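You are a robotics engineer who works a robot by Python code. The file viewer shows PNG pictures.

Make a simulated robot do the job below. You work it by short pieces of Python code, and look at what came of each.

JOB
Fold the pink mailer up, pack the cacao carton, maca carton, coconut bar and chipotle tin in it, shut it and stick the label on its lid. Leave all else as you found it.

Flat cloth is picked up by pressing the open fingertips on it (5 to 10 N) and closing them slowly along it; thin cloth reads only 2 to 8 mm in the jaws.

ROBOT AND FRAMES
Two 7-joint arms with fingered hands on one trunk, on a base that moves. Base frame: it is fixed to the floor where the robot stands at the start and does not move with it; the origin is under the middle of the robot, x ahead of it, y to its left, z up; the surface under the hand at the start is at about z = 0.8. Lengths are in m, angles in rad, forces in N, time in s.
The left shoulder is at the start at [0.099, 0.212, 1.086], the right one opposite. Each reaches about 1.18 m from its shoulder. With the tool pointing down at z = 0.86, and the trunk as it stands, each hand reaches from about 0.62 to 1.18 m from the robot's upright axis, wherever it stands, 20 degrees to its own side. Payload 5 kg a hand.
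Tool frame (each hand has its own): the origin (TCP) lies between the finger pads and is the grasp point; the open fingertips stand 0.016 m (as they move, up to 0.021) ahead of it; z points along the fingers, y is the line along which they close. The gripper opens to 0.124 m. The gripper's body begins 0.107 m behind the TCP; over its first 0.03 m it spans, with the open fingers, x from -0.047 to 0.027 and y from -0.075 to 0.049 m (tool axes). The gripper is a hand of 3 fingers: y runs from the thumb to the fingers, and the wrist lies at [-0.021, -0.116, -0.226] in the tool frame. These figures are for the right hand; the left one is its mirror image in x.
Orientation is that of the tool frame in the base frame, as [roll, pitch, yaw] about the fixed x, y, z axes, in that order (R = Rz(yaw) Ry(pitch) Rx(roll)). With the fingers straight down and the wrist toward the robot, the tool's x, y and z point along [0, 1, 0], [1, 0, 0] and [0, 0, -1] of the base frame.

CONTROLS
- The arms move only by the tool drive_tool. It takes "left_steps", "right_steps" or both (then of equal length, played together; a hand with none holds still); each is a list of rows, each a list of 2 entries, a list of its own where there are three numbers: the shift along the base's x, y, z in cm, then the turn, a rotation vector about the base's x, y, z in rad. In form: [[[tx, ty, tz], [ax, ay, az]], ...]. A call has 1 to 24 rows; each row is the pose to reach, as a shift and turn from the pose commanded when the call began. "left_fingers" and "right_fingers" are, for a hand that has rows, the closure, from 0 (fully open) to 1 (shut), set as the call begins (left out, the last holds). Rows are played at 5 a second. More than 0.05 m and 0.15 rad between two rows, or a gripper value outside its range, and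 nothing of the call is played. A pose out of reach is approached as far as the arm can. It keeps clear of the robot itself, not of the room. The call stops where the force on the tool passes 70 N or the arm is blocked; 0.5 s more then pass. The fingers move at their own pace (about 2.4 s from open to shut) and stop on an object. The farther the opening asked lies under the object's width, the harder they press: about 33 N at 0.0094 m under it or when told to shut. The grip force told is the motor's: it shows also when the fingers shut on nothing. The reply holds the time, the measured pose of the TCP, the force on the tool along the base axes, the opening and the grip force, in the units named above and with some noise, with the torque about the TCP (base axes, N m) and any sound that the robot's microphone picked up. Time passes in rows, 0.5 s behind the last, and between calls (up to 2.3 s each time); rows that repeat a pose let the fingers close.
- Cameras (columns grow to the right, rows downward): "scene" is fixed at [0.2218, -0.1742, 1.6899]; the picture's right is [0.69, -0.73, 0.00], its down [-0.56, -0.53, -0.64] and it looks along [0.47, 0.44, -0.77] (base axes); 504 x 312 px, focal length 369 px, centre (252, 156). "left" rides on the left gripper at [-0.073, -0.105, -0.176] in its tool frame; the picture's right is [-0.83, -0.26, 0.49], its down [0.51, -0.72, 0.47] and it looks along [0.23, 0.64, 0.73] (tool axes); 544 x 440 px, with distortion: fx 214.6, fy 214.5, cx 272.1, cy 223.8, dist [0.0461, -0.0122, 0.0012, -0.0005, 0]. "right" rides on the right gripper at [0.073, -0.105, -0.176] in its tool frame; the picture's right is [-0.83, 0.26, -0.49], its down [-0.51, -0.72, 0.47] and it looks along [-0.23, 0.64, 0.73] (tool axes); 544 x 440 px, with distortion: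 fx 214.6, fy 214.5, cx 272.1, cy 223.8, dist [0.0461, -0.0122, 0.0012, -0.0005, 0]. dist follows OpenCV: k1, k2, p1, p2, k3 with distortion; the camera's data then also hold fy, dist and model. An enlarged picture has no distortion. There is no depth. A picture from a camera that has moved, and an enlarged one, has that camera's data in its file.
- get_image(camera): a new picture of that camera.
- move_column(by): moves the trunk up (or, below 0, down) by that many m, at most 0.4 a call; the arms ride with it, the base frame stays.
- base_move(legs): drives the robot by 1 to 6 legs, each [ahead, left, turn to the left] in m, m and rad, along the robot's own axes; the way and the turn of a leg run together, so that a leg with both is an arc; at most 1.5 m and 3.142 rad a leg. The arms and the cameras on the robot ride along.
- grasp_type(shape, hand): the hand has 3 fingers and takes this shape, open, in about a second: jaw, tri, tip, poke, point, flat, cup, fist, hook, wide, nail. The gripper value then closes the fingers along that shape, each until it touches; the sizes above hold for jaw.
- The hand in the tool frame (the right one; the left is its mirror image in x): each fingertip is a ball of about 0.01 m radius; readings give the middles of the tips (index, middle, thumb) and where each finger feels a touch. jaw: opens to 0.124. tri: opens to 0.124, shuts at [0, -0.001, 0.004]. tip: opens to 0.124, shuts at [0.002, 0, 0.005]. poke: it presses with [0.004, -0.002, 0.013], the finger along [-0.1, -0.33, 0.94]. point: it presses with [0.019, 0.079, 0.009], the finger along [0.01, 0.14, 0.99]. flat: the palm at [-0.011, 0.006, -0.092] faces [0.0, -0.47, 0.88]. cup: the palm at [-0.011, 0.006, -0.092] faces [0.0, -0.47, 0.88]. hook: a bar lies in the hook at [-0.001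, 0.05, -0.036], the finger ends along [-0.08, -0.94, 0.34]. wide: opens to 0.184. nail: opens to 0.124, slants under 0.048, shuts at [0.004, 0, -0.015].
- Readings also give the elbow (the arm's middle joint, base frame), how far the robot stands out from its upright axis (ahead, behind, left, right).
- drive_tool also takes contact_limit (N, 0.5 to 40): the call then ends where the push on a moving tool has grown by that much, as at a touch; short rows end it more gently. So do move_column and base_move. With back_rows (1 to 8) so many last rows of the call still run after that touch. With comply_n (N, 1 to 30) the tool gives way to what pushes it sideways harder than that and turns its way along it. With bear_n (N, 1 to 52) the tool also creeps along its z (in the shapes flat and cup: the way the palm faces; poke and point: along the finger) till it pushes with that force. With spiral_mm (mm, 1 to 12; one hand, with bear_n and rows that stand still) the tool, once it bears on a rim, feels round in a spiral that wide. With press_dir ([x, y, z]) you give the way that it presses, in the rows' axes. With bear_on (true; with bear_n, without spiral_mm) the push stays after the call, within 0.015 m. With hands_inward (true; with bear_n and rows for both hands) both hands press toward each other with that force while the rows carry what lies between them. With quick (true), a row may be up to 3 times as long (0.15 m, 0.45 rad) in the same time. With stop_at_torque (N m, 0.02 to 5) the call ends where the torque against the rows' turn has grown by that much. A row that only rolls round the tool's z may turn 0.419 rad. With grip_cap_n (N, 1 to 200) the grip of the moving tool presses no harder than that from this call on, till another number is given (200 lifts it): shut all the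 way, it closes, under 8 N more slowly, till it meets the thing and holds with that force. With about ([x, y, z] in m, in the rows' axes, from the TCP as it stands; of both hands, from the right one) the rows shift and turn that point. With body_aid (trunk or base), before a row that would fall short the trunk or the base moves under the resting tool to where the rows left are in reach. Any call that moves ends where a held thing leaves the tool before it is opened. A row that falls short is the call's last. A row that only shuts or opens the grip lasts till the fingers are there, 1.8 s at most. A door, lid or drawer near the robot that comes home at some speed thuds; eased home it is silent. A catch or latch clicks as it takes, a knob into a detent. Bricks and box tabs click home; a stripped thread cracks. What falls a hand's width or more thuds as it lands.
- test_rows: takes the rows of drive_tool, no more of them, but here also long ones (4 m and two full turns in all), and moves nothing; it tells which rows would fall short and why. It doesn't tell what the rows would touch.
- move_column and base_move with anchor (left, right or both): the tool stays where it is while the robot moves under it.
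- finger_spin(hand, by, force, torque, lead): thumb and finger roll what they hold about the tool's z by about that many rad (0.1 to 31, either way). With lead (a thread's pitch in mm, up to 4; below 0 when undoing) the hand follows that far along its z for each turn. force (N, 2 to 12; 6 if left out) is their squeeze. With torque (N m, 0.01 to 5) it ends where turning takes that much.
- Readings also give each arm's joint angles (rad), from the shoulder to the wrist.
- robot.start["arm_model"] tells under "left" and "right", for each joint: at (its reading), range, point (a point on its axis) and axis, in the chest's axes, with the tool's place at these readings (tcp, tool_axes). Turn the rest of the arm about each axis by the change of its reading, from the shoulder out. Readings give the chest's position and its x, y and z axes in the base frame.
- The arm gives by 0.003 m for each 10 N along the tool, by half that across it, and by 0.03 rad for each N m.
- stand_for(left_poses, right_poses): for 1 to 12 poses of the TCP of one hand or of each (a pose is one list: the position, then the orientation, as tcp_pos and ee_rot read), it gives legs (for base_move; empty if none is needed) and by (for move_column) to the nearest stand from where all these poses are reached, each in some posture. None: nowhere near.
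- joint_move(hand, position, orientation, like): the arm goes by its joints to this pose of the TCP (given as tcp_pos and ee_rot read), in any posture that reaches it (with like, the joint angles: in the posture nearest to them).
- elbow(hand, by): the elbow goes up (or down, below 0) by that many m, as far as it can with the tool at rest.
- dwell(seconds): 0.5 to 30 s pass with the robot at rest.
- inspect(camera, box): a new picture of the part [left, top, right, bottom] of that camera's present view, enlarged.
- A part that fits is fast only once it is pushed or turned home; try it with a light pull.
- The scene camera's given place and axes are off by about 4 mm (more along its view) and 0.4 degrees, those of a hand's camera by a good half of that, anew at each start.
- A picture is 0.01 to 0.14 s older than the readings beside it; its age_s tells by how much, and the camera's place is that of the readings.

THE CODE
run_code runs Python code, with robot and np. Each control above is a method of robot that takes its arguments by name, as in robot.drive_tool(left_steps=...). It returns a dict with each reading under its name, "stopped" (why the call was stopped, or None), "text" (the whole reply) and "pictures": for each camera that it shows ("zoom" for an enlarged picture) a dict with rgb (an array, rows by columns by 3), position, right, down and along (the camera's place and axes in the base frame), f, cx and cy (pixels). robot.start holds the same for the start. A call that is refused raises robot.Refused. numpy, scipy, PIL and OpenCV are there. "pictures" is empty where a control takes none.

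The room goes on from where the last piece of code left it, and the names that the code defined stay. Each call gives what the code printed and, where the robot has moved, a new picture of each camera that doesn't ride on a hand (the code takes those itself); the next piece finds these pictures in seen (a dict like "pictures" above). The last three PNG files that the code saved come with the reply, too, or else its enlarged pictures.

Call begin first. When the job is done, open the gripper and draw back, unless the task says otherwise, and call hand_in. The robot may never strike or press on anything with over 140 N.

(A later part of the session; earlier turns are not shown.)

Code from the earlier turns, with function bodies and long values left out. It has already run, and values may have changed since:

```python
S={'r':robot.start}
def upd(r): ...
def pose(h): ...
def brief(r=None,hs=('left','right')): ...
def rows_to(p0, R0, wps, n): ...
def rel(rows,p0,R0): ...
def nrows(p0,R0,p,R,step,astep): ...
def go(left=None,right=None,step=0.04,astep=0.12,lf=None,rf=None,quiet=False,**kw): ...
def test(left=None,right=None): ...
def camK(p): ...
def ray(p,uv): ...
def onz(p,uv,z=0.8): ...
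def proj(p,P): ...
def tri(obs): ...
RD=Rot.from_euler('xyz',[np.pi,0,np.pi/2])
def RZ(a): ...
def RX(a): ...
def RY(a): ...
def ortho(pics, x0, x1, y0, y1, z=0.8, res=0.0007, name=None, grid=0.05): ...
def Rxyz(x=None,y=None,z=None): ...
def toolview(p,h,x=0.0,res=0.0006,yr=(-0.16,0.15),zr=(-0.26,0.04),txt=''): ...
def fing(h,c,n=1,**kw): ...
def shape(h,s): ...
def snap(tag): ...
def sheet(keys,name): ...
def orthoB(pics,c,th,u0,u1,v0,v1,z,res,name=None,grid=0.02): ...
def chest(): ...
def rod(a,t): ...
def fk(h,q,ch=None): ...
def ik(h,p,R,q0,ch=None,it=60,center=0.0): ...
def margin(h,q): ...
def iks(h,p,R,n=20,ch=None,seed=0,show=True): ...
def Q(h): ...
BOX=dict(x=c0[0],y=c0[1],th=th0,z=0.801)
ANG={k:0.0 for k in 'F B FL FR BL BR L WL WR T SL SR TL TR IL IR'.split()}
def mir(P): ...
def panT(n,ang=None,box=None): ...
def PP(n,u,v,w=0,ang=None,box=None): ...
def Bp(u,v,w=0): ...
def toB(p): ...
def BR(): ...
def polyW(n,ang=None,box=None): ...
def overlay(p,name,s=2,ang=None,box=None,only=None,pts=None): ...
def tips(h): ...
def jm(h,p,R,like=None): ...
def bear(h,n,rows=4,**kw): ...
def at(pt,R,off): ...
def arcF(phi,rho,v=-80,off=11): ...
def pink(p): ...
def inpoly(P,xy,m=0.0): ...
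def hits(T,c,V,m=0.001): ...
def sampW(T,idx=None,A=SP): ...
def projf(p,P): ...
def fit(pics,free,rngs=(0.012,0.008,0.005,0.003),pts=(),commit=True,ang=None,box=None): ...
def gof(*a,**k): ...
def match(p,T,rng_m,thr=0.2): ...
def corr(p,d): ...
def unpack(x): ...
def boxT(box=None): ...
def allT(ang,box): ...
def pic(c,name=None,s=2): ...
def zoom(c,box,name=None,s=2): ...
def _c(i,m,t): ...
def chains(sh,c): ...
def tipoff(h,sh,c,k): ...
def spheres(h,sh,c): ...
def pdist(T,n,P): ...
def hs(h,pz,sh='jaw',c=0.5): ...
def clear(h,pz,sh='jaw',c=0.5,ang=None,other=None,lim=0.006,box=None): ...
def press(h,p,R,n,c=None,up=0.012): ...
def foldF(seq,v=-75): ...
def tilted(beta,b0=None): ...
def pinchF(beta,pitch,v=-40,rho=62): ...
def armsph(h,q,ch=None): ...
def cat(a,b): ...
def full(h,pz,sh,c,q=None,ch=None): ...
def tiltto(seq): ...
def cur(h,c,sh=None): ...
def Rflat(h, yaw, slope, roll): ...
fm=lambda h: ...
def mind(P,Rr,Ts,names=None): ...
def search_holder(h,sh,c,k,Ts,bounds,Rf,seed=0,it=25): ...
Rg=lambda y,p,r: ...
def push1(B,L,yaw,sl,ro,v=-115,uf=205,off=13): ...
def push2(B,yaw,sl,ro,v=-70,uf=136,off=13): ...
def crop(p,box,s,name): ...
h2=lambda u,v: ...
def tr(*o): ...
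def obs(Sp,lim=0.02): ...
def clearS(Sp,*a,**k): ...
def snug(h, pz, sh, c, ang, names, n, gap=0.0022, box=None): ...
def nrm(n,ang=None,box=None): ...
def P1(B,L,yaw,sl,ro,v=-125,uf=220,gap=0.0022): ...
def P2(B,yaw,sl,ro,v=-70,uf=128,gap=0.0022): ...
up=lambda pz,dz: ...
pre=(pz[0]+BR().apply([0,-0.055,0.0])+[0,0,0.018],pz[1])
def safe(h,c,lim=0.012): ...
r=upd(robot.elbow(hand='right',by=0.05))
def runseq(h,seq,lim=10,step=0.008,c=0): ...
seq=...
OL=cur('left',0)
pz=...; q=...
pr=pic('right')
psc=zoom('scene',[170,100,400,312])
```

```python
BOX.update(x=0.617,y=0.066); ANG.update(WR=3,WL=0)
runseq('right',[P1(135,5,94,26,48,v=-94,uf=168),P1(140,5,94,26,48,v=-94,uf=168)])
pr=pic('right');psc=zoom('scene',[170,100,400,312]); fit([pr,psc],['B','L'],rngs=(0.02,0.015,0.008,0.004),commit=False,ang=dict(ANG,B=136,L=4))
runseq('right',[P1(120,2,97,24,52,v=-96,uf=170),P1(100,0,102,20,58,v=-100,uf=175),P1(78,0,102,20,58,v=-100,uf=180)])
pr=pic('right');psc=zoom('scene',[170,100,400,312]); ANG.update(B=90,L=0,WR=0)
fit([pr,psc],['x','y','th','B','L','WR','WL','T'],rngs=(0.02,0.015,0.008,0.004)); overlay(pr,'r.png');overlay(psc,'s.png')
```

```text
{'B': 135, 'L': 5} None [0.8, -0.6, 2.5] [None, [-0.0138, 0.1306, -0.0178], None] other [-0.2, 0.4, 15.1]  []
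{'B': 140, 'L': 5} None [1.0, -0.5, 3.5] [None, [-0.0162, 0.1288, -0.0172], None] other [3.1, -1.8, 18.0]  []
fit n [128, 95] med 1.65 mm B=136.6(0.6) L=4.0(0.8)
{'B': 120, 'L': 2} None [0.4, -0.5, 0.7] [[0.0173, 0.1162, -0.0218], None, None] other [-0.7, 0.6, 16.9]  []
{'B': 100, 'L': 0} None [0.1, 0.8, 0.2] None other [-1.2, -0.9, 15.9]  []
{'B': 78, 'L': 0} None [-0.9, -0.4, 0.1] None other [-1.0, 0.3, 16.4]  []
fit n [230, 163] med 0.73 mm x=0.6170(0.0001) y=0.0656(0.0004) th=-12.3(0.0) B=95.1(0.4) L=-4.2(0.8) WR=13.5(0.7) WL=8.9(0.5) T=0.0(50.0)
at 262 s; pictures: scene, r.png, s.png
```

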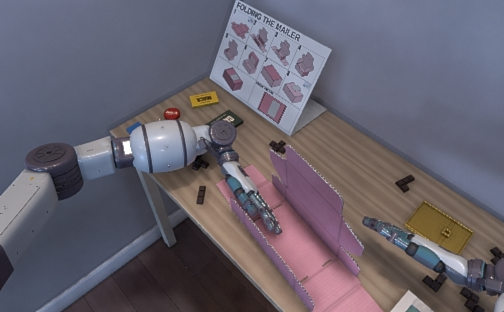

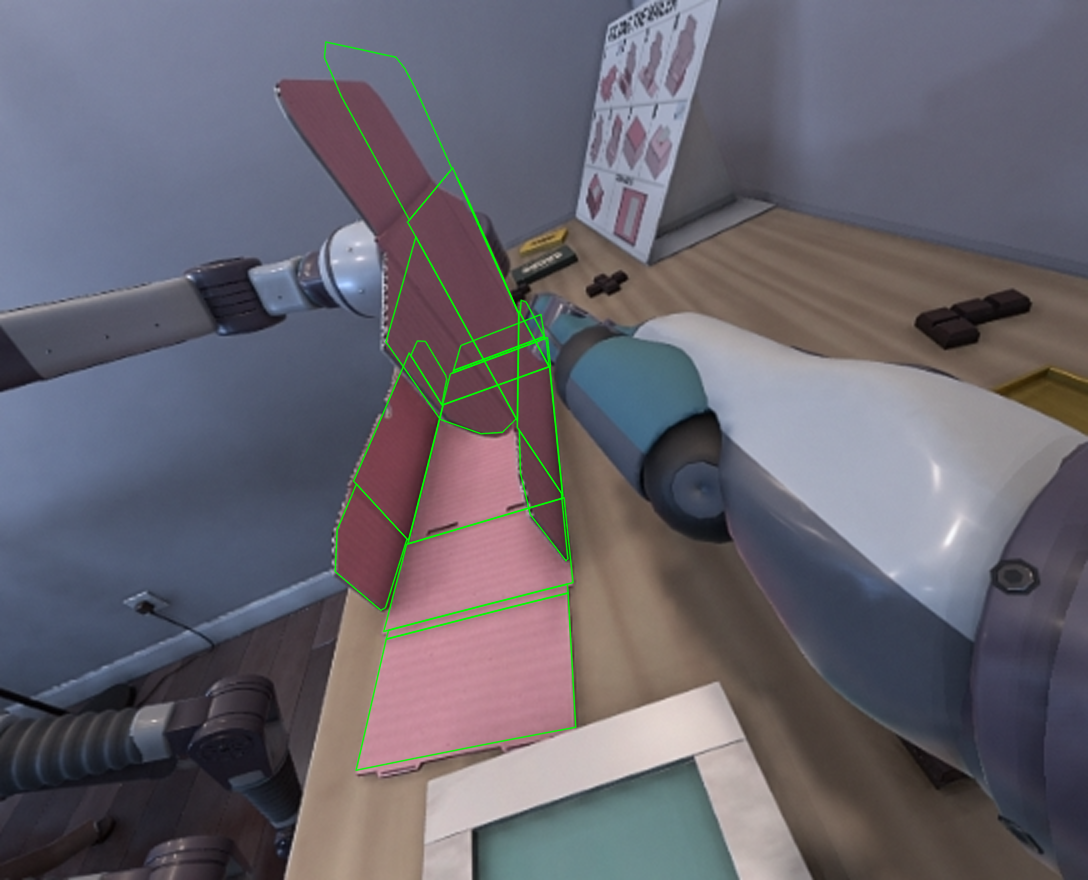

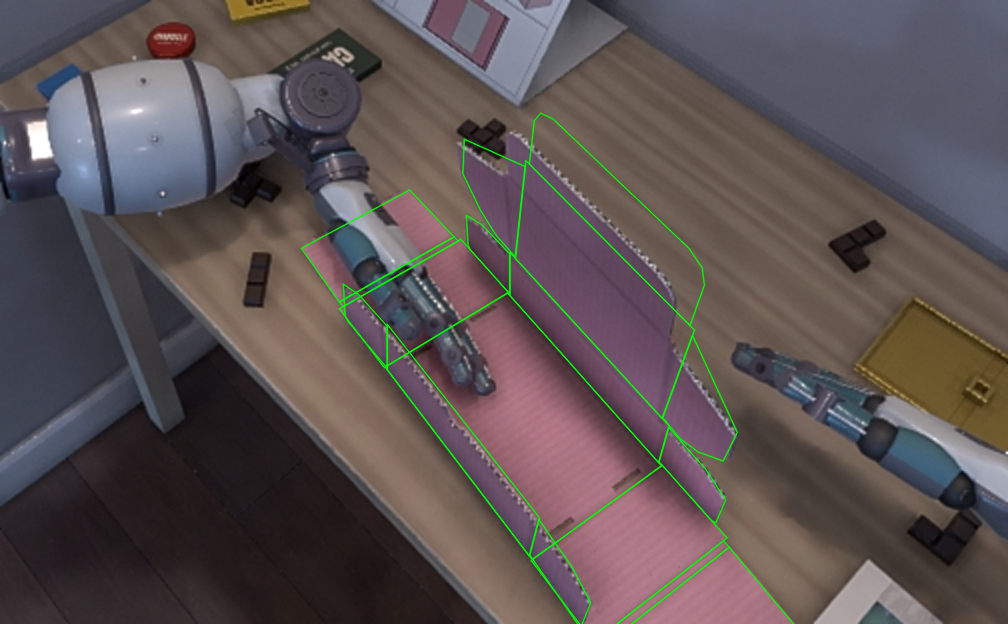

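```python
ANG.update(B=96,L=3,WR=2,WL=0,T=0,F=93)
fit([pr,psc],['x','y','th','B','L','WR','WL','T','F'],rngs=(0.012,0.008,0.004,0.003)); overlay(pr,'r.png');overlay(psc,'s.png')
```

```text
fit n [255, 238] med 0.28 mm x=0.6175(0.0001) y=0.0669(0.0002) th=-12.3(0.0) B=97.4(0.2) L=0.5(0.3) WR=2.5(0.4) WL=0.6(0.3) T=1.5(0.4) F=89.2(0.2)
at 262 s; pictures: r.png, s.png
```

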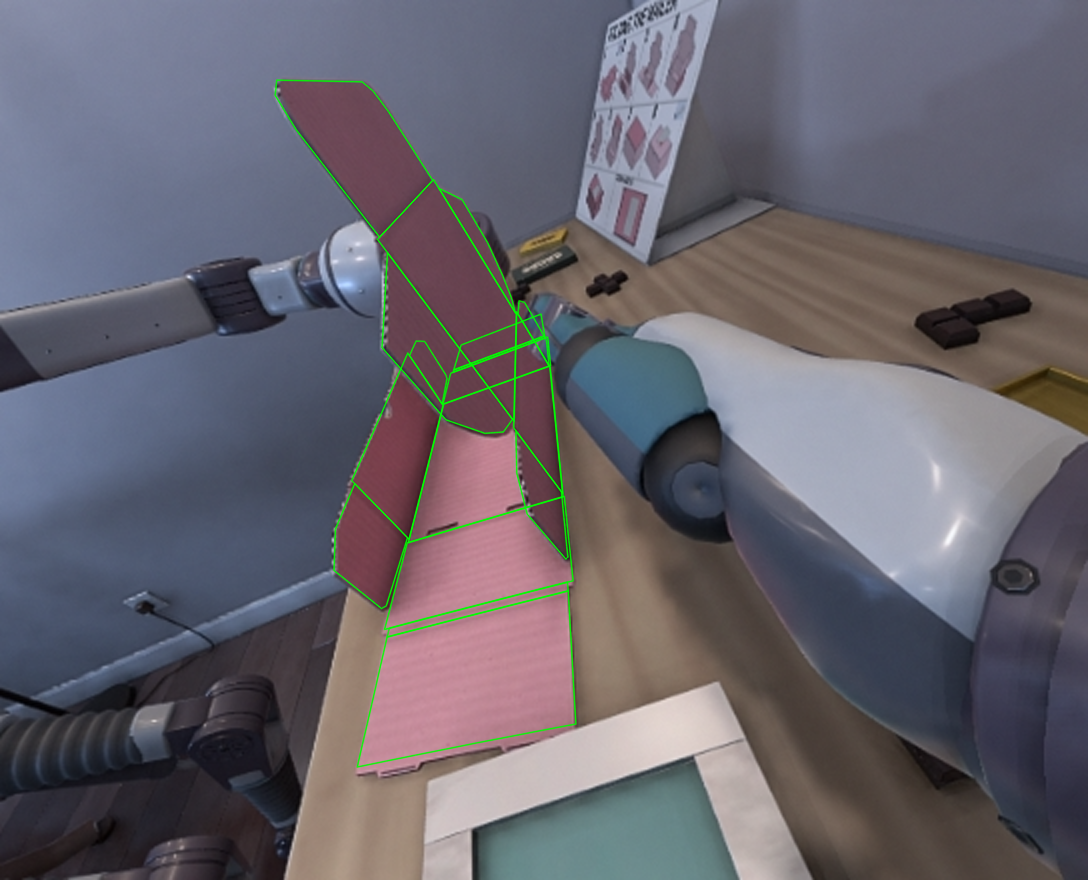

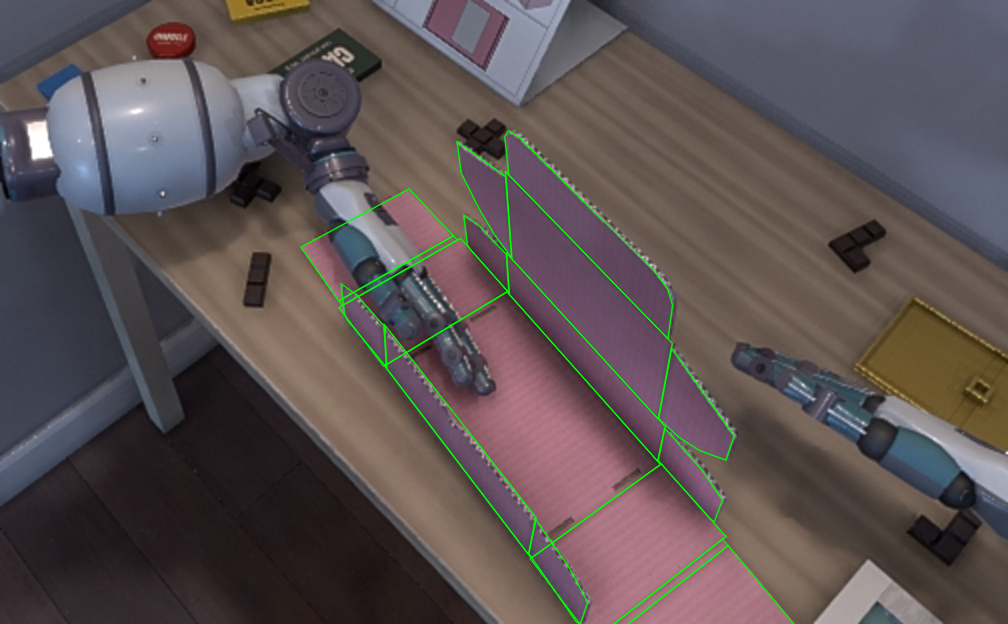

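```python
def P3(B,L,yaw=62,sl=10,ro=60,v=-60,uf=265,gap=-0.0008):
    a=dict(ANG,B=B,L=L); pz=at(PP('L',uf,v,11,ang=a),Rflat('right',yaw,sl,ro),fm('right'))
    return snug('right',pz,'flat',0,a,['L','WR','T'],nrm('L',a),gap+0.0008),a
p,R=pose('right')
pz,a=P3(97,0,gap=0.02)
w1=(p+BR().apply([0,-0.11,0.06]),R); w2=(pz[0]+BR().apply([-0.0,-0.14,0]),pz[1])
q=Q('right');OL=cur('left',0)
def chk(h,wps,sh,c,other=None,n=4,lim=0.012,ang=None):
    q=Q(h); prev=pose(h)
    for w in wps:
        for pz in rows_to(*prev,[w],[n]):
            Sp,q=full(h,pz,sh,c,q); s=clearS(Sp,ang,other,lim=lim)
            print(np.round(toB(pz[0])),s,'m%.2f'%margin(h,q))
        prev=w
chk('right',[w1,w2,pz],'flat',0,OL,n=3)
```

```text
[  84. -250.  107.] hands mT-mT 244  #  m0.40
[  84. -287.  127.] hands mT-mT 278  #  m0.35
[  84. -323.  147.] hands mT-mT 314  #  m0.29
[  21. -295.  154.] hands mT-mT 295  #  m0.35
[ -43. -267.  162.] hands mT-iT 281  #  m0.34
[-106. -238.  169.] hands mT-iT 274  #  m0.36
[-106. -192.  169.] hands mT-iT 237  #  m0.34
[-106. -146.  169.] hands mT-iT 203  #  m0.33
[-106.  -99.  169.] hands mT-iT 174  #  m0.33
at 262 s; pictures: none, as the robot has not moved
```

```python
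go(right=[w1,w2,pz],quiet=True)
def look(free,tag='',cams=('right',),sbox=[170,100,400,312],rngs=(0.02,0.012,0.006,0.003),save=True,**g):
    ANG.update(g); ps=[pic(c) for c in cams]+[zoom('scene',sbox)]
    fit(ps,free,rngs=rngs)
    if save:
        for p,n in zip(ps,list(cams)+['scene']): overlay(p,n[0]+tag+'.png')
    return ps
runseq('right',[P3(88,-6),P3(80,-12,yaw=66),P3(72,-18,yaw=70,sl=14)])
ps=look(['B','L'],'1',B=72,L=-18)
runseq('right',[P3(85,-8,yaw=66),P3(97,0,gap=0.01)])
ps=look(['B','L'],'2',B=94,L=-2)
```

```text
{'B': 88, 'L': -6} None [-0.2, -0.2, 0.3] None other [-0.8, 1.4, 16.8]  []
{'B': 80, 'L': -12} None [0.2, 0.3, -0.3] None other [-0.2, -2.2, 15.7]  []
{'B': 72, 'L': -18} None [0.1, 0.1, 0.0] None other [-1.0, 0.0, 16.9]  []
fit n [179, 238] med 0.56 mm B=64.1(0.2) L=-5.3(0.3)
{'B': 85, 'L': -8} None [0.8, 0.7, -0.7] None other [0.3, 1.7, 16.5]  []
{'B': 97, 'L': 0} None [-0.7, -0.3, 0.5] None other [-0.5, 0.0, 16.9]  []
fit n [152, 164] med 0.29 mm B=75.0(0.3) L=30.7(0.5)
at 276 s; pictures: scene, s1.png, r2.png, s2.png
```

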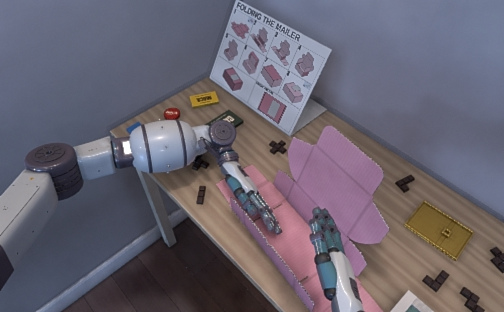

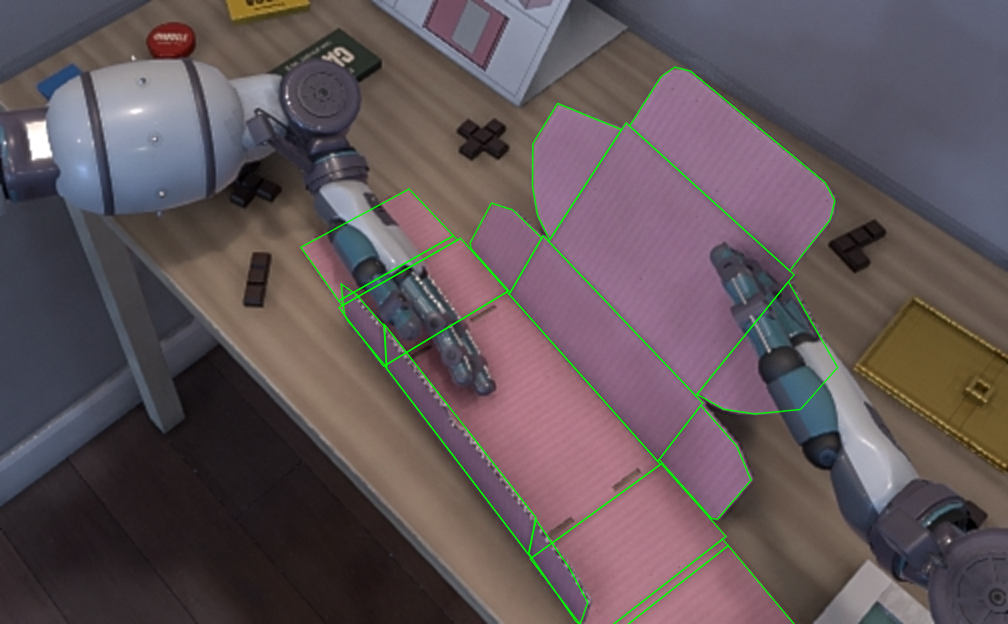

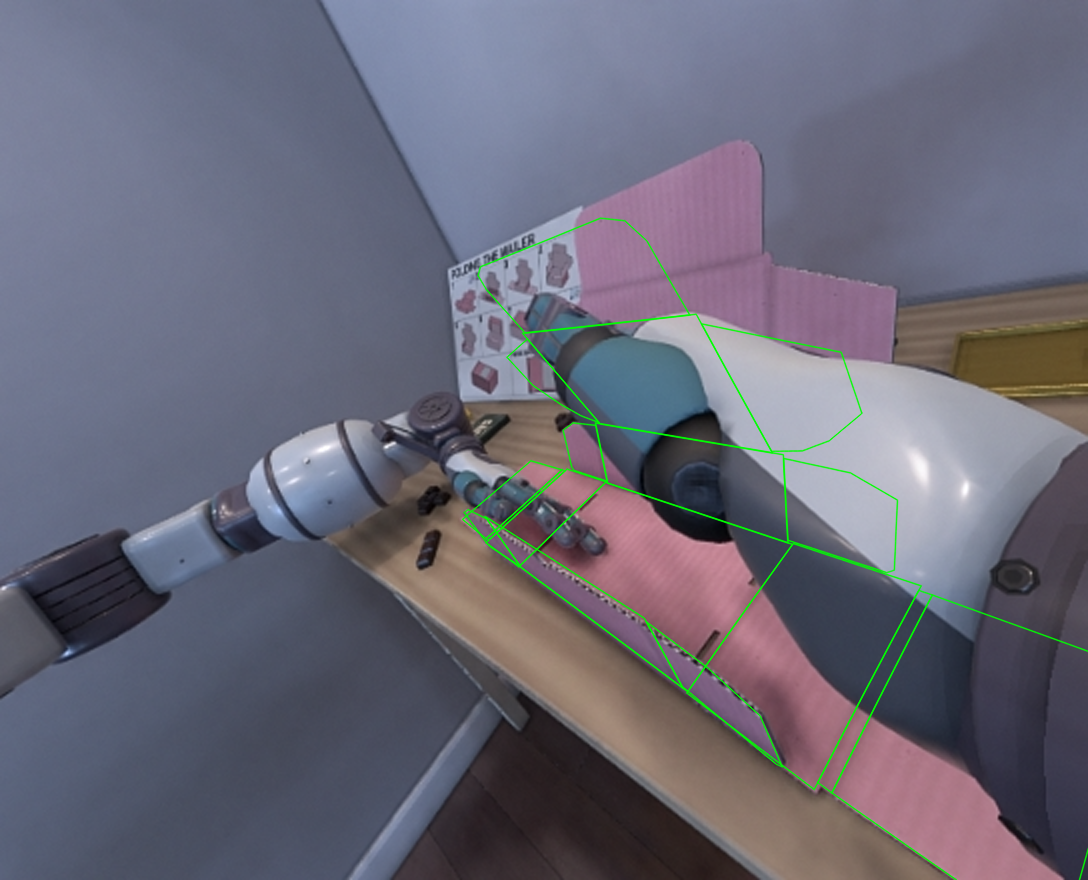

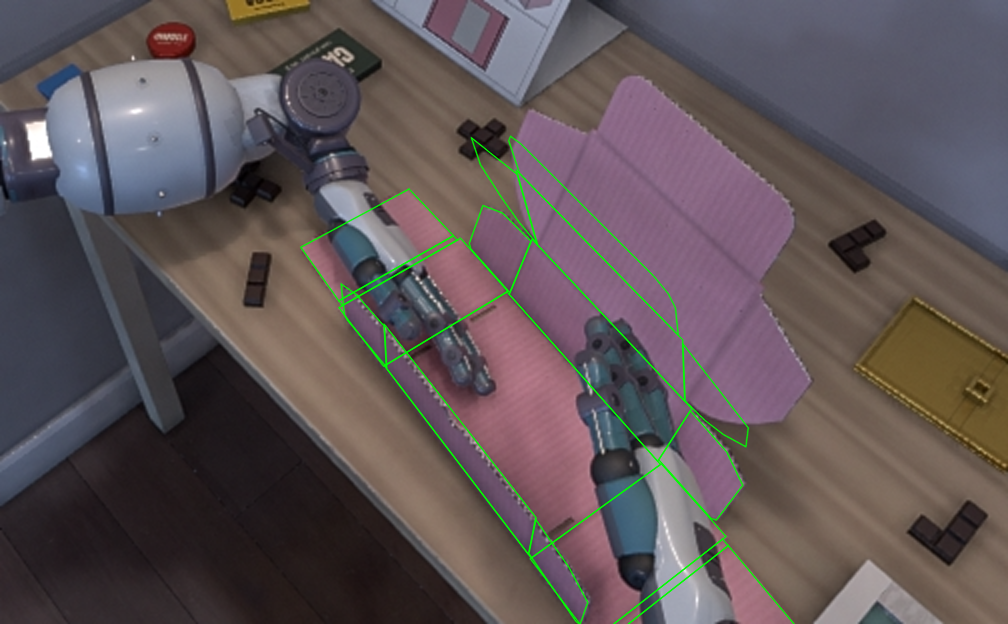

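```python
ANG.update(B=75,L=-3); fit(ps,['B','L','T','WR','WL'],rngs=(0.012,0.006,0.003))
p,R=pose('right')
pz,a=P1(ANG['B'],ANG['L'],98,12,52,v=-112,uf=200,gap=0.015)
w1=(p+BR().apply([0,-0.16,0.0]),R); w2=(pz[0]+BR().apply([0.0,-0.09,0.04]),pz[1])
chk('right',[w1,w2,pz],'flat',0,OL,n=3)
```

```text
fit n [206, 254] med 0.25 mm B=75.3(0.3) L=-4.1(0.4) T=2.5(0.7) WR=3.1(0.5) WL=0.8(0.5)
[ -95. -154.  172.] hands mT-iT 212  #  m0.36
[ -95. -207.  172.] hands mT-iT 251  #  m0.38
[ -95. -260.  172.] hands mT-iT 295  #  m0.34
[ -27. -277.  151.] hands mT-iT 295  #  m0.27
[  41. -294.  131.] hands mT-mT 303  #  m0.29
[ 109. -312.  111.] hands mT-mT 318  #  m0.35
[ 109. -282.   98.] hands mT-mT 292  #  m0.37
[ 109. -252.   84.] hands mT-mT 267  #  m0.38
[ 109. -222.   71.] hands mT-mT 244  #  m0.38
at 276 s; pictures: none, as the robot has not moved
```

```python
ANG.update(WR=3,WL=0,T=0)
go(right=[w1,w2,pz],quiet=True)
runseq('right',[P1(85,2,100,13,55,v=-112,uf=198),P1(95,4,102,15,58,v=-110,uf=192),P1(108,5,102,20,58,v=-102,uf=182),P1(120,5,99,24,55,v=-96,uf=174),P1(131,5,96,26,50,v=-94,uf=170)])
ps=look(['B','L'],'1',B=128,L=4,save=False)
runseq('right',[P1(115,2,98,24,52,v=-96,uf=170),P1(95,0,102,20,58,v=-100,uf=175),P1(75,0,102,20,58,v=-100,uf=180)])
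ps=look(['x','y','th','B','L','F'],'',B=89,L=-1,rngs=(0.015,0.008,0.004,0.003))
```

```text
{'B': 85, 'L': 2} None [-0.6, 0.4, 0.6] None other [-0.1, -0.3, 16.8]  []
{'B': 95, 'L': 4} None [0.2, -1.7, 0.7] [None, None, [0.044, 0.074, -0.0552]] other [-0.7, -0.5, 16.6]  []
{'B': 108, 'L': 5} None [-1.8, -3.6, 5.2] [[0.0194, 0.1163, -0.0242], None, [0.0479, 0.0706, -0.0541]] other [-0.6, 0.1, 16.9]  []
{'B': 120, 'L': 5} None [0.2, -0.1, 1.1] [[0.0172, 0.1172, -0.0228], None, None] other [-0.1, 0.9, 16.6]  []
{'B': 131, 'L': 5} None [1.6, -0.8, 1.7] [[0.0176, 0.1167, -0.0224], [-0.0149, 0.1289, -0.0155], None] other [-0.1, -0.4, 16.2]  []
fit n [161, 180] med 0.94 mm B=128.2(0.4) L=1.9(0.7)
{'B': 115, 'L': 2} None [0.4, -0.4, -0.1] [None, None, [0.0601, 0.0714, -0.047]] other [-1.8, 1.4, 15.5]  []
{'B': 95, 'L': 0} None [0.2, -0.7, 1.0] None other [-0.7, 1.3, 16.5]  []
{'B': 75, 'L': 0} None [0.1, 0.1, 0.1] None other [-0.8, 0.6, 15.2]  []
fit n [259, 243] med 0.37 mm x=0.6172(0.0001) y=0.0670(0.0002) th=-12.3(0.0) B=95.2(0.2) L=1.2(0.2) F=89.3(0.2)
at 293 s; pictures: scene, r.png, s.png
```

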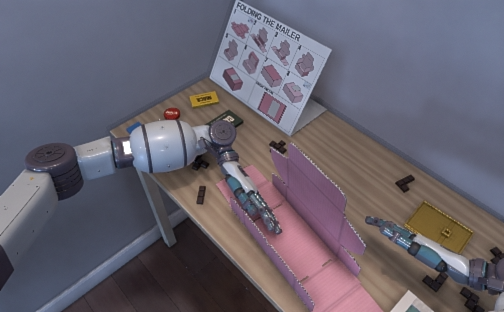

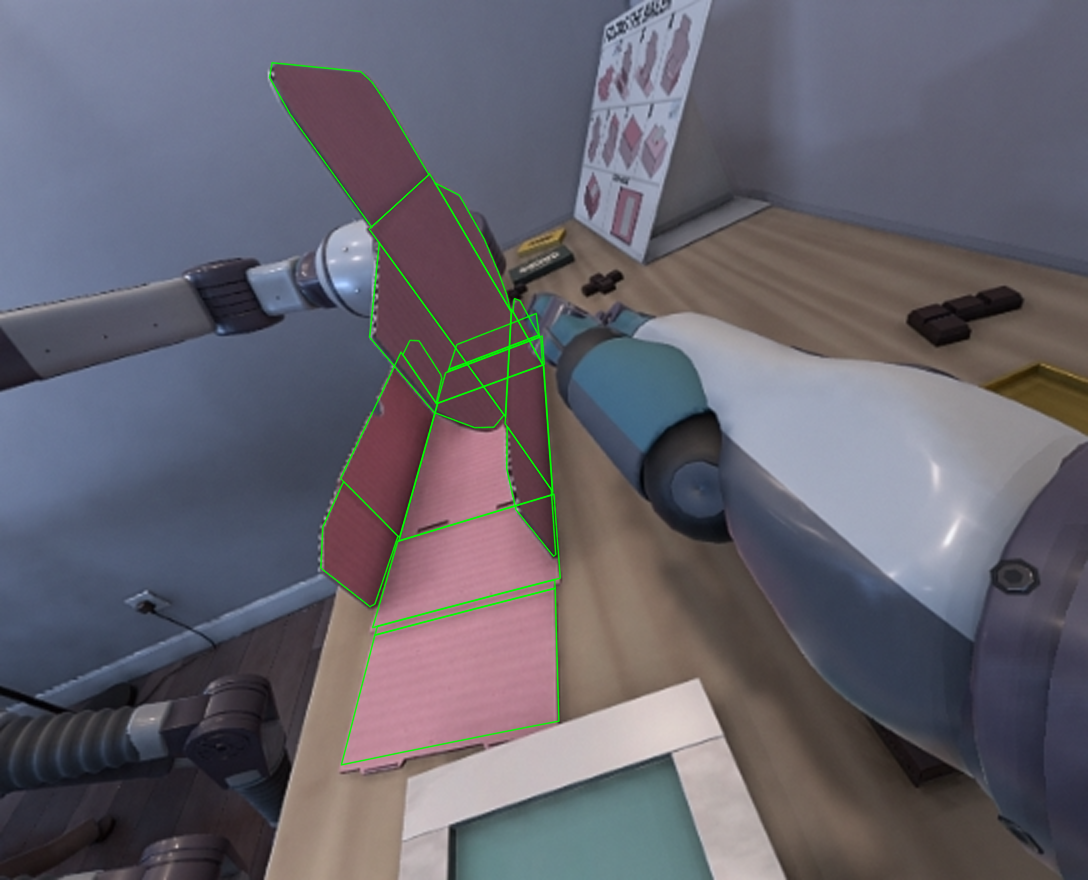

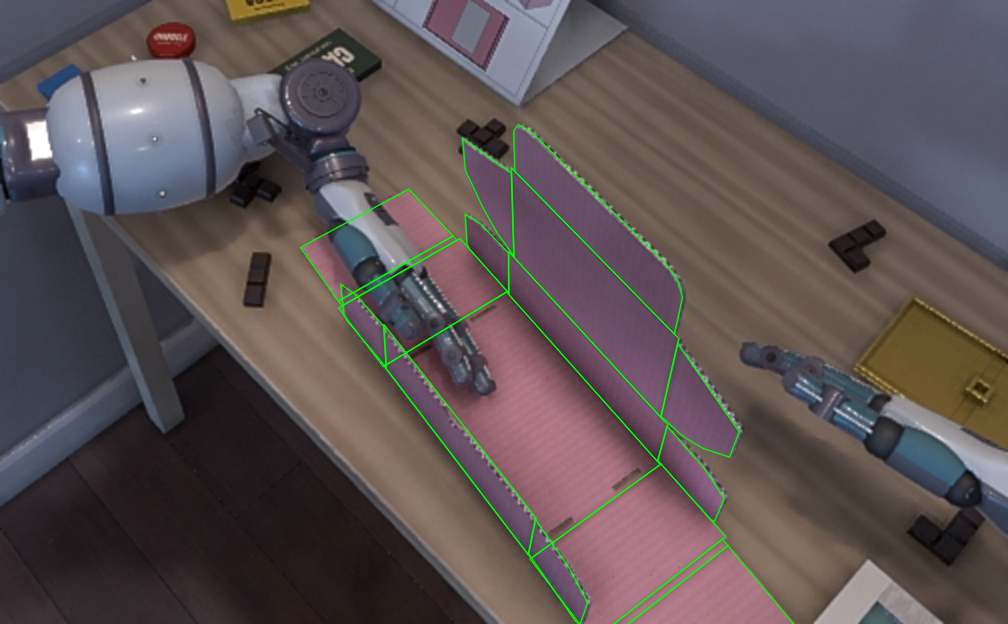

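```python
ANG.update(F=91,FL=0,FR=0,WR=2,L=0,T=0)
def PE(ear,phi,yaw,sl=27,ro=70,rho=48,w=24,gap=0.0022,**ov):
    h='right' if ear[1]=='R' else 'left'; sv=-1 if h=='right' else 1; su=1 if ear[0]=='B' else -1
    a=dict(ANG,**ov); a[ear]=phi
    pz=at(PP(ear,su*(71.5+w),sv*(104.5+rho),-13,ang=a),Rflat(h,-sv*yaw,sl,ro),fm(h))
    return snug(h,pz,'flat',0,a,[ear],-nrm(ear,a),gap),a
def chkseq(h,seq,sh='flat',c=0,other=None,lim=0.012,q=None):
    q=Q(h) if q is None else q
    for pz,a in seq:
        Sp,q=full(h,pz,sh,c,q); print({k:v for k,v in a.items() if v!=ANG[k]},clearS(Sp,a,other,lim=lim),'m%.2f'%margin(h,q))
print(Q('right'),S['r']['right_elbow'])
sBR=[PE('BR',0,106,gap=0.012,B=92)]+[PE('BR',f,y,B=91) for f,y in ((0,106),(20,100),(40,95),(60,90),(80,85),(100,82),(115,80),(130,78))]
chkseq('right',sBR,other=OL)
sFR=[PE('FR',0,70,gap=0.012)]+[PE('FR',f,y,BR=90) for f,y in ((0,70),(20,74),(40,78),(60,82),(80,86),(100,90),(115,92),(130,94))]
chkseq('right',sFR,other=OL)
```

```text
[ 1.939  0.7   -1.234  0.986  2.409 -1.585 -0.429] [0.3269, -0.4415, 0.9949]
{'B': 92} hands mT-mT 205  #  m0.41
{'B': 91} BR:iT 2 | hands mT-mT 200  #  m0.43
{'B': 91, 'BR': 20} BR:iT 2 | hands mT-mT 197  #  m0.46
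{'B': 91, 'BR': 40} BR:iT 2 | hands mT-mT 187  #  m0.46
{'B': 91, 'BR': 60} BR:iT 2 | hands mT-mT 172  #  m0.49
{'B': 91, 'BR': 80} BR:iT 2 | hands mT-mT 153  #  m0.53
{'B': 91, 'BR': 100} BR:iT 2 | hands mT-mT 132  #  m0.58
{'B': 91, 'BR': 115} BR:mT 2 | hands mT-mT 119  #  m0.62
{'B': 91, 'BR': 130} BR:mT 2 | hands mT-mT 108  #  m0.62
{} hands iT-iT 186  #  m0.22
{'BR': 90} FR:mT 2 | hands iT-iT 183  #  m0.24
{'FR': 20, 'BR': 90} FR:mT 2 | hands iT-iT 181  #  m0.34
{'FR': 40, 'BR': 90} FR:mT 2 | hands mT-mT 172  #  m0.43
{'FR': 60, 'BR': 90} FR:mT 2 | hands mT-mT 160  #  m0.51
{'FR': 80, 'BR': 90} FR:mT 2 | hands mT-mT 145  #  m0.55
{'FR': 100, 'BR': 90} FR:iT 2 | hands mT-mT 131  #  m0.53
{'FR': 115, 'BR': 90} FR:iT 2 | BR:m2 9 | hands mT-mT 121  #  m0.53
{'FR': 130, 'BR': 90} FR:iT 2 | BR:m1 6 | hands mT-mT 110  #  m0.53
at 293 s; pictures: none, as the robot has not moved
```

```python
r=upd(robot.elbow(hand='right',by=0.08)); print(Q('right'),r['right_elbow'])
pz=sBR[0][0]
go(right=[(pz[0]+BR().apply([0.01,-0.01,0.04]),pz[1])],quiet=True)
runseq('right',sBR[:6],lim=8)
ps=look(['x','y','th','B','L'],'1',BR=80,B=93)
```

```text
[ 2.182  0.71  -1.77   0.981  2.784 -1.48  -0.611] [0.3369, -0.4438, 1.07]
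{'B': 92} None [0.3, -0.6, -0.6] None other [-0.4, -0.6, 16.8]  []
{'B': 91} None [0.2, -0.2, 0.3] None other [-0.2, -1.3, 16.1]  []
{'B': 91, 'BR': 20} None [1.0, -0.6, -0.4] [[0.0189, 0.1157, -0.0217], None, None] other [0.1, -0.4, 16.5]  []
{'B': 91, 'BR': 40} None [4.3, -2.1, 1.5] [[0.0176, 0.1166, -0.0235], [-0.0152, 0.1292, -0.0167], None] other [-1.5, 0.7, 16.8]  []
{'B': 91, 'BR': 60} None [5.8, -8.1, 3.5] [[0.0163, 0.116, -0.0222], [-0.0154, 0.132, -0.0203], None] other [-1.5, 5.0, 17.8]  []
fit n [89, 164] med 0.59 mm x=0.6130(0.0001) y=0.0674(0.0003) th=-14.5(0.0) B=112.9(0.4) L=-38.9(0.7)
at 302 s; pictures: scene, r1.png, s1.png
```

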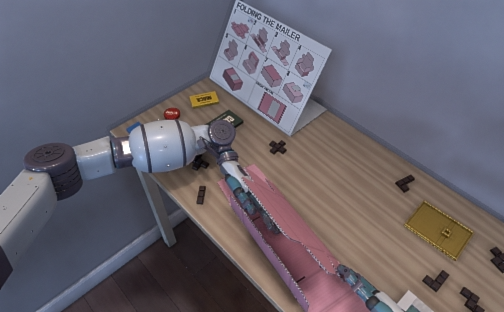

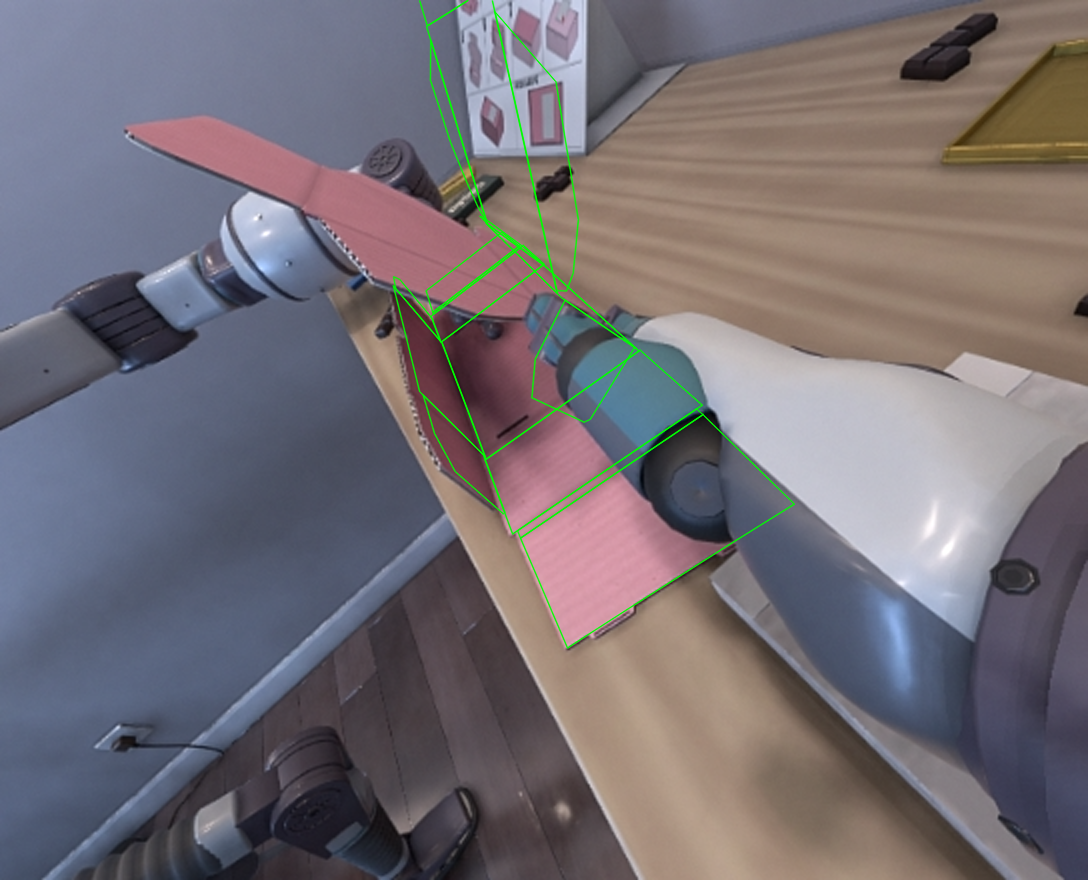

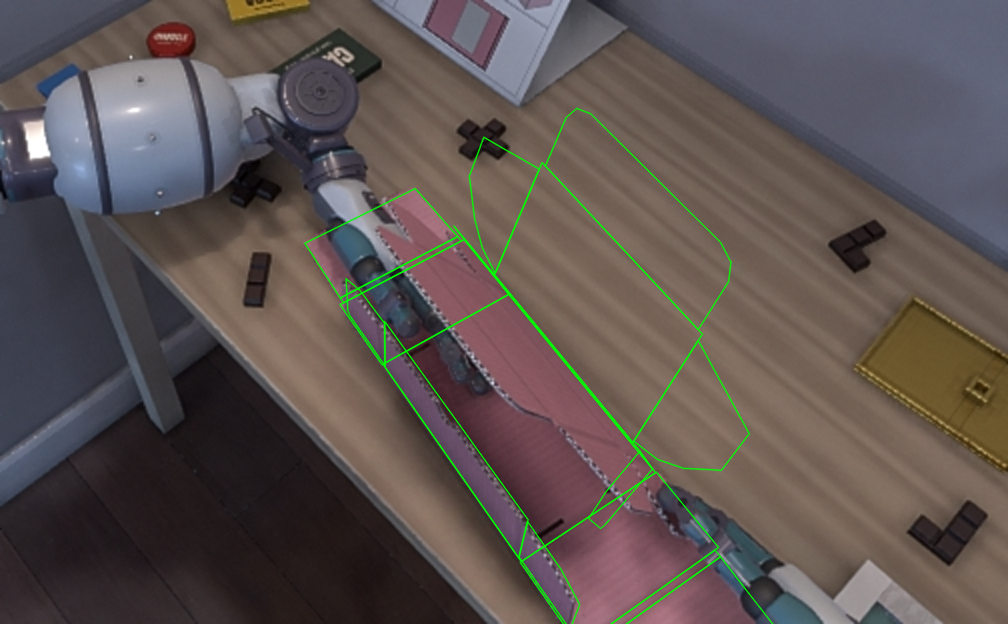

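```python
ANG.update(B=95,L=0,BR=0)
runseq('right',sBR[:4][::-1],lim=15)
p,R=pose('right'); go(right=(p+BR().apply([0.01,-0.04,0.06]),R),quiet=True)
ps=look(['x','y','th','B','L','BR','F'],'1',BR=10,B=96,L=0,rngs=(0.015,0.008,0.004,0.003))
```

```text
{'B': 91, 'BR': 40} None [5.5, 0.2, 4.2] [[0.016, 0.1161, -0.0207], [-0.0131, 0.128, -0.0154], None] other [-4.1, 3.3, 16.4]  []
{'B': 91, 'BR': 20} None [0.2, 0.7, 0.2] None other [-4.1, 4.2, 14.8]  []
{'B': 91} None [-0.2, 0.3, -1.2] None other [-3.4, 2.3, 13.8]  []
{'B': 92} None [0.3, -0.6, -0.1] None other [-4.2, 3.1, 15.5]  []
fit n [223, 246] med 0.34 mm x=0.6135(0.0001) y=0.0681(0.0002) th=-15.2(0.0) B=95.3(0.2) L=0.0(0.2) BR=2.6(0.4) F=86.8(0.3)
at 308 s; pictures: scene, r1.png, s1.png
```

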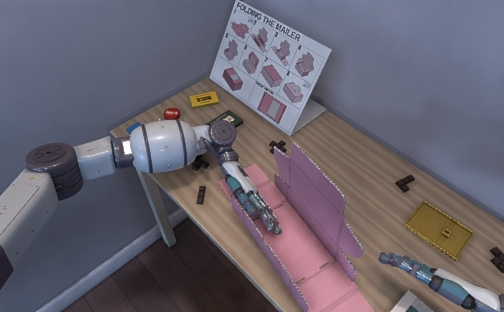

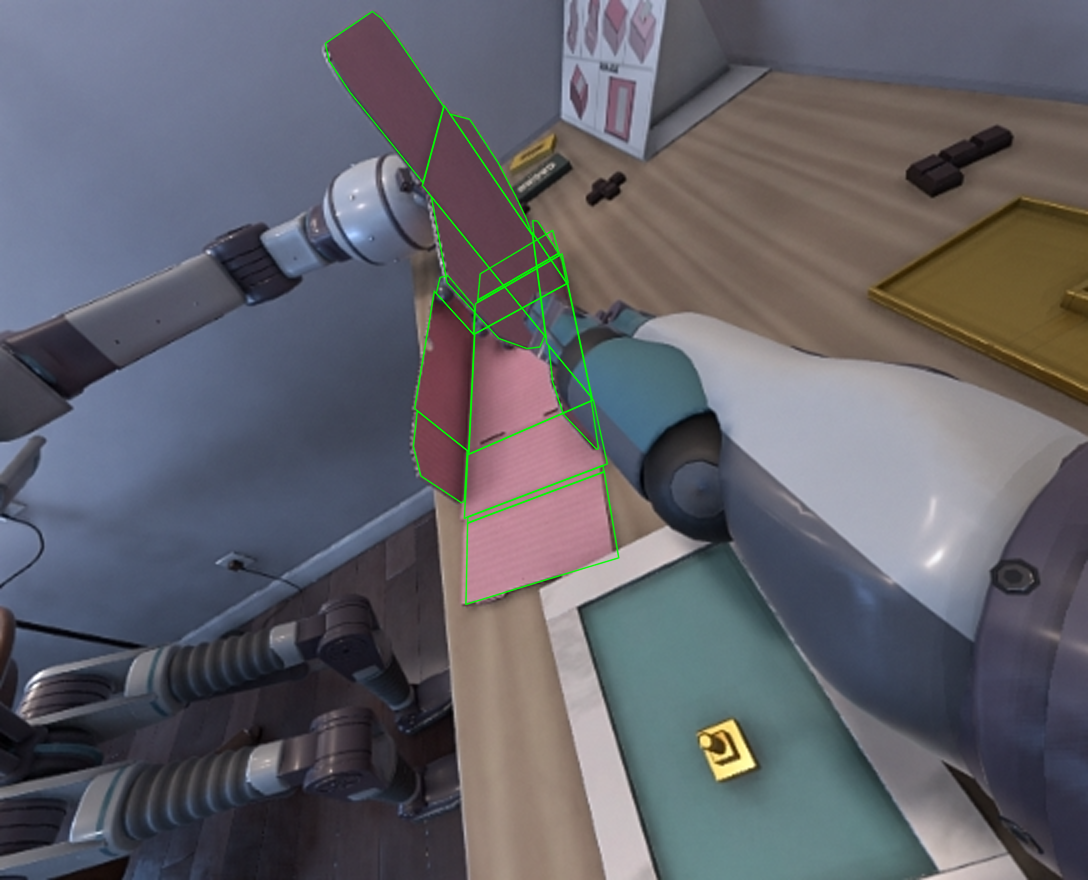

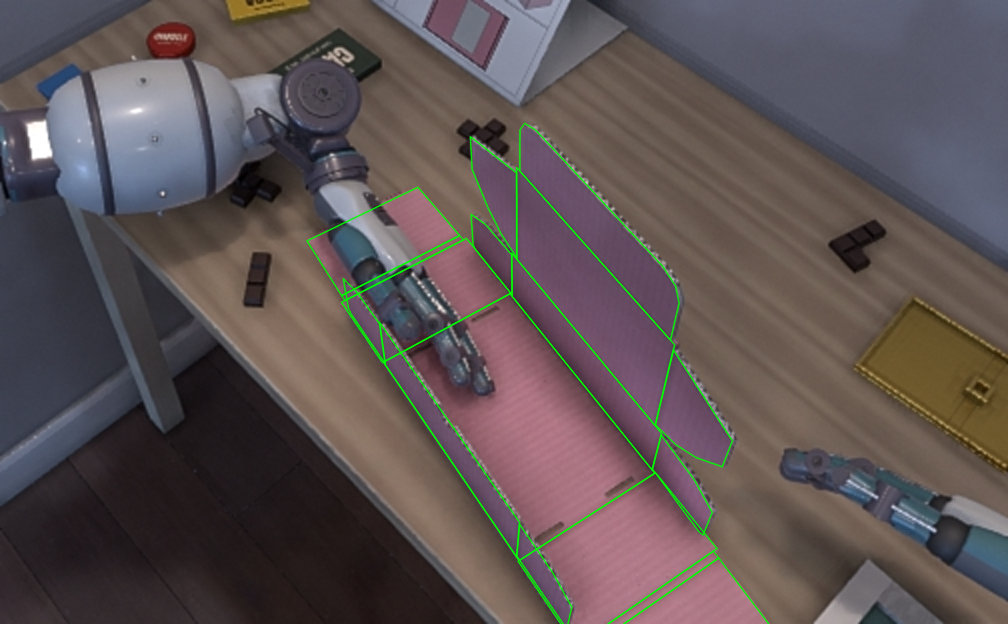

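```python
p,R=pose('left')
gof(left=(p+[0,0,0.025],R),quiet=True)
go(left=[(p+[0,0,0.11],R),(p+BR().apply([-0.03,0.08,0.15]),R)],quiet=True)
ps=look(['x','y','th','B','L','F'],'1',save=False,rngs=(0.008,0.004,0.003))
RH=BR()*RD
go(left=(Bp(-70,200,200),BR()*RZ(-30)*RD),quiet=True)
shape('left','jaw'); fing('left',0.85)
wps=[(Bp(-40,25,150),RH),(Bp(-20,25,100),RH),(Bp(-4,25,30),RH)]
chk('left',wps,'jaw',0.85,cur('right',0),n=3)
```

```text
fit n [234, 261] med 0.51 mm x=0.6154(0.0001) y=0.0707(0.0002) th=-15.4(0.0) B=94.1(0.2) L=-0.0(0.3) F=86.5(0.2)
[-59. 141. 183.] hands i1-iT 344  #  m0.57
[-50.  83. 167.] hands i1-iT 287  #  m0.51
[-40.  25. 150.] hands i1-iT 233  #  m0.48
[-33.  25. 133.] hands i1-iT 226  #  m0.49
[-27.  25. 117.] hands i1-iT 220  #  m0.50
[-20.  25. 100.] hands i0-iT 215  #  m0.52
[-15.  25.  77.] hands i0-iT 211  #  m0.53
[-9. 25. 53.] hands palm-iT 206  #  m0.54
[-4. 25. 30.] L:m0 12 | hands palm-iT 201  #  m0.56
at 316 s; pictures: scene, 343_zoom.png
```

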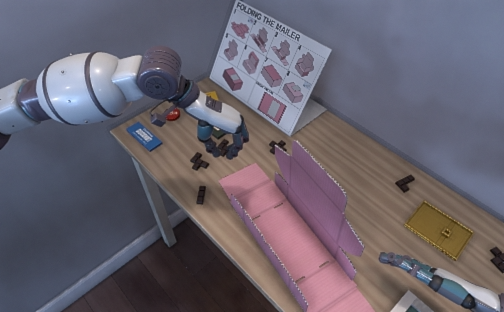

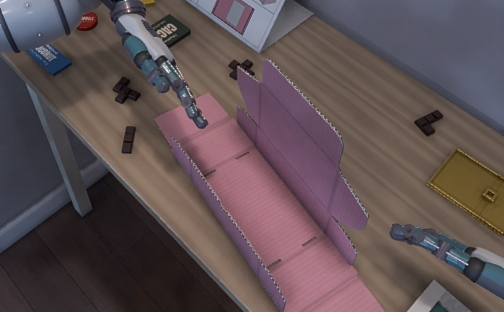

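```python
go(left=wps[:2],quiet=True)
go(left=(Bp(-5,25,21),RH),step=0.012,contact_limit=3,quiet=True)
fing('left',0.45); fing('left',0.3); brief(None,['left'])
press('left',Bp(-5,25,17),RH,18,up=0.003)
ps=look(['x','y','th','B','L','F'],'1',cams=('left','right'),B=89,rngs=(0.012,0.008,0.004,0.003))
print([toB(t) for t in tips('left')],Q('left'))
```

```text
t 324.4 stopped: None
  left [0.6168, 0.0966, 0.8221] [-3.139, 0.001, 1.299] F [-0.1, 0.4, 0.6] w 0.0868 g 15.9
   * left_mean force: [0.06, -0.03, -0.35]
   * right_mean force: [-0.15, 0.16, 0.19]
   * left joints allow a turn about the tool's z of: [3.665, -2.094]
t 327.4 stopped: None
  left [0.6187, 0.0948, 0.818] [3.131, -0.004, 1.303] F [-0.5, 1.8, 17.4] w 0.0847 g 0.1
   * left_mean force: [0.19, 1.31, 14.02]
   * left_still pressing with: 18
   * left_touch: [[-0.0138, 0.0576, 0.0169], [0.0109, 0.0523, 0.0159], [-0.0044, -0.0623, 0.0141]]
   * right_mean force: [-0.13, -0.02, -0.09]
   * left joints allow a turn about the tool's z of: [3.665, -2.094]
fit n [162, 279, 206] med 0.35 mm x=0.6119(0.0001) y=0.0712(0.0001) th=-15.4(0.0) B=79.0(0.1) L=1.1(0.2) F=82.0(0.3)
[array([53.2668, 15.1244, 11.4689]), array([53.4419, 40.794 , 12.0712]), array([-54.8138,  24.5951,  12.2529])] [ 2.157  0.719 -1.607  1.955  0.937 -1.178  1.1  ]
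at 327 s; pictures: scene, l1.png, r1.png, s1.png
```

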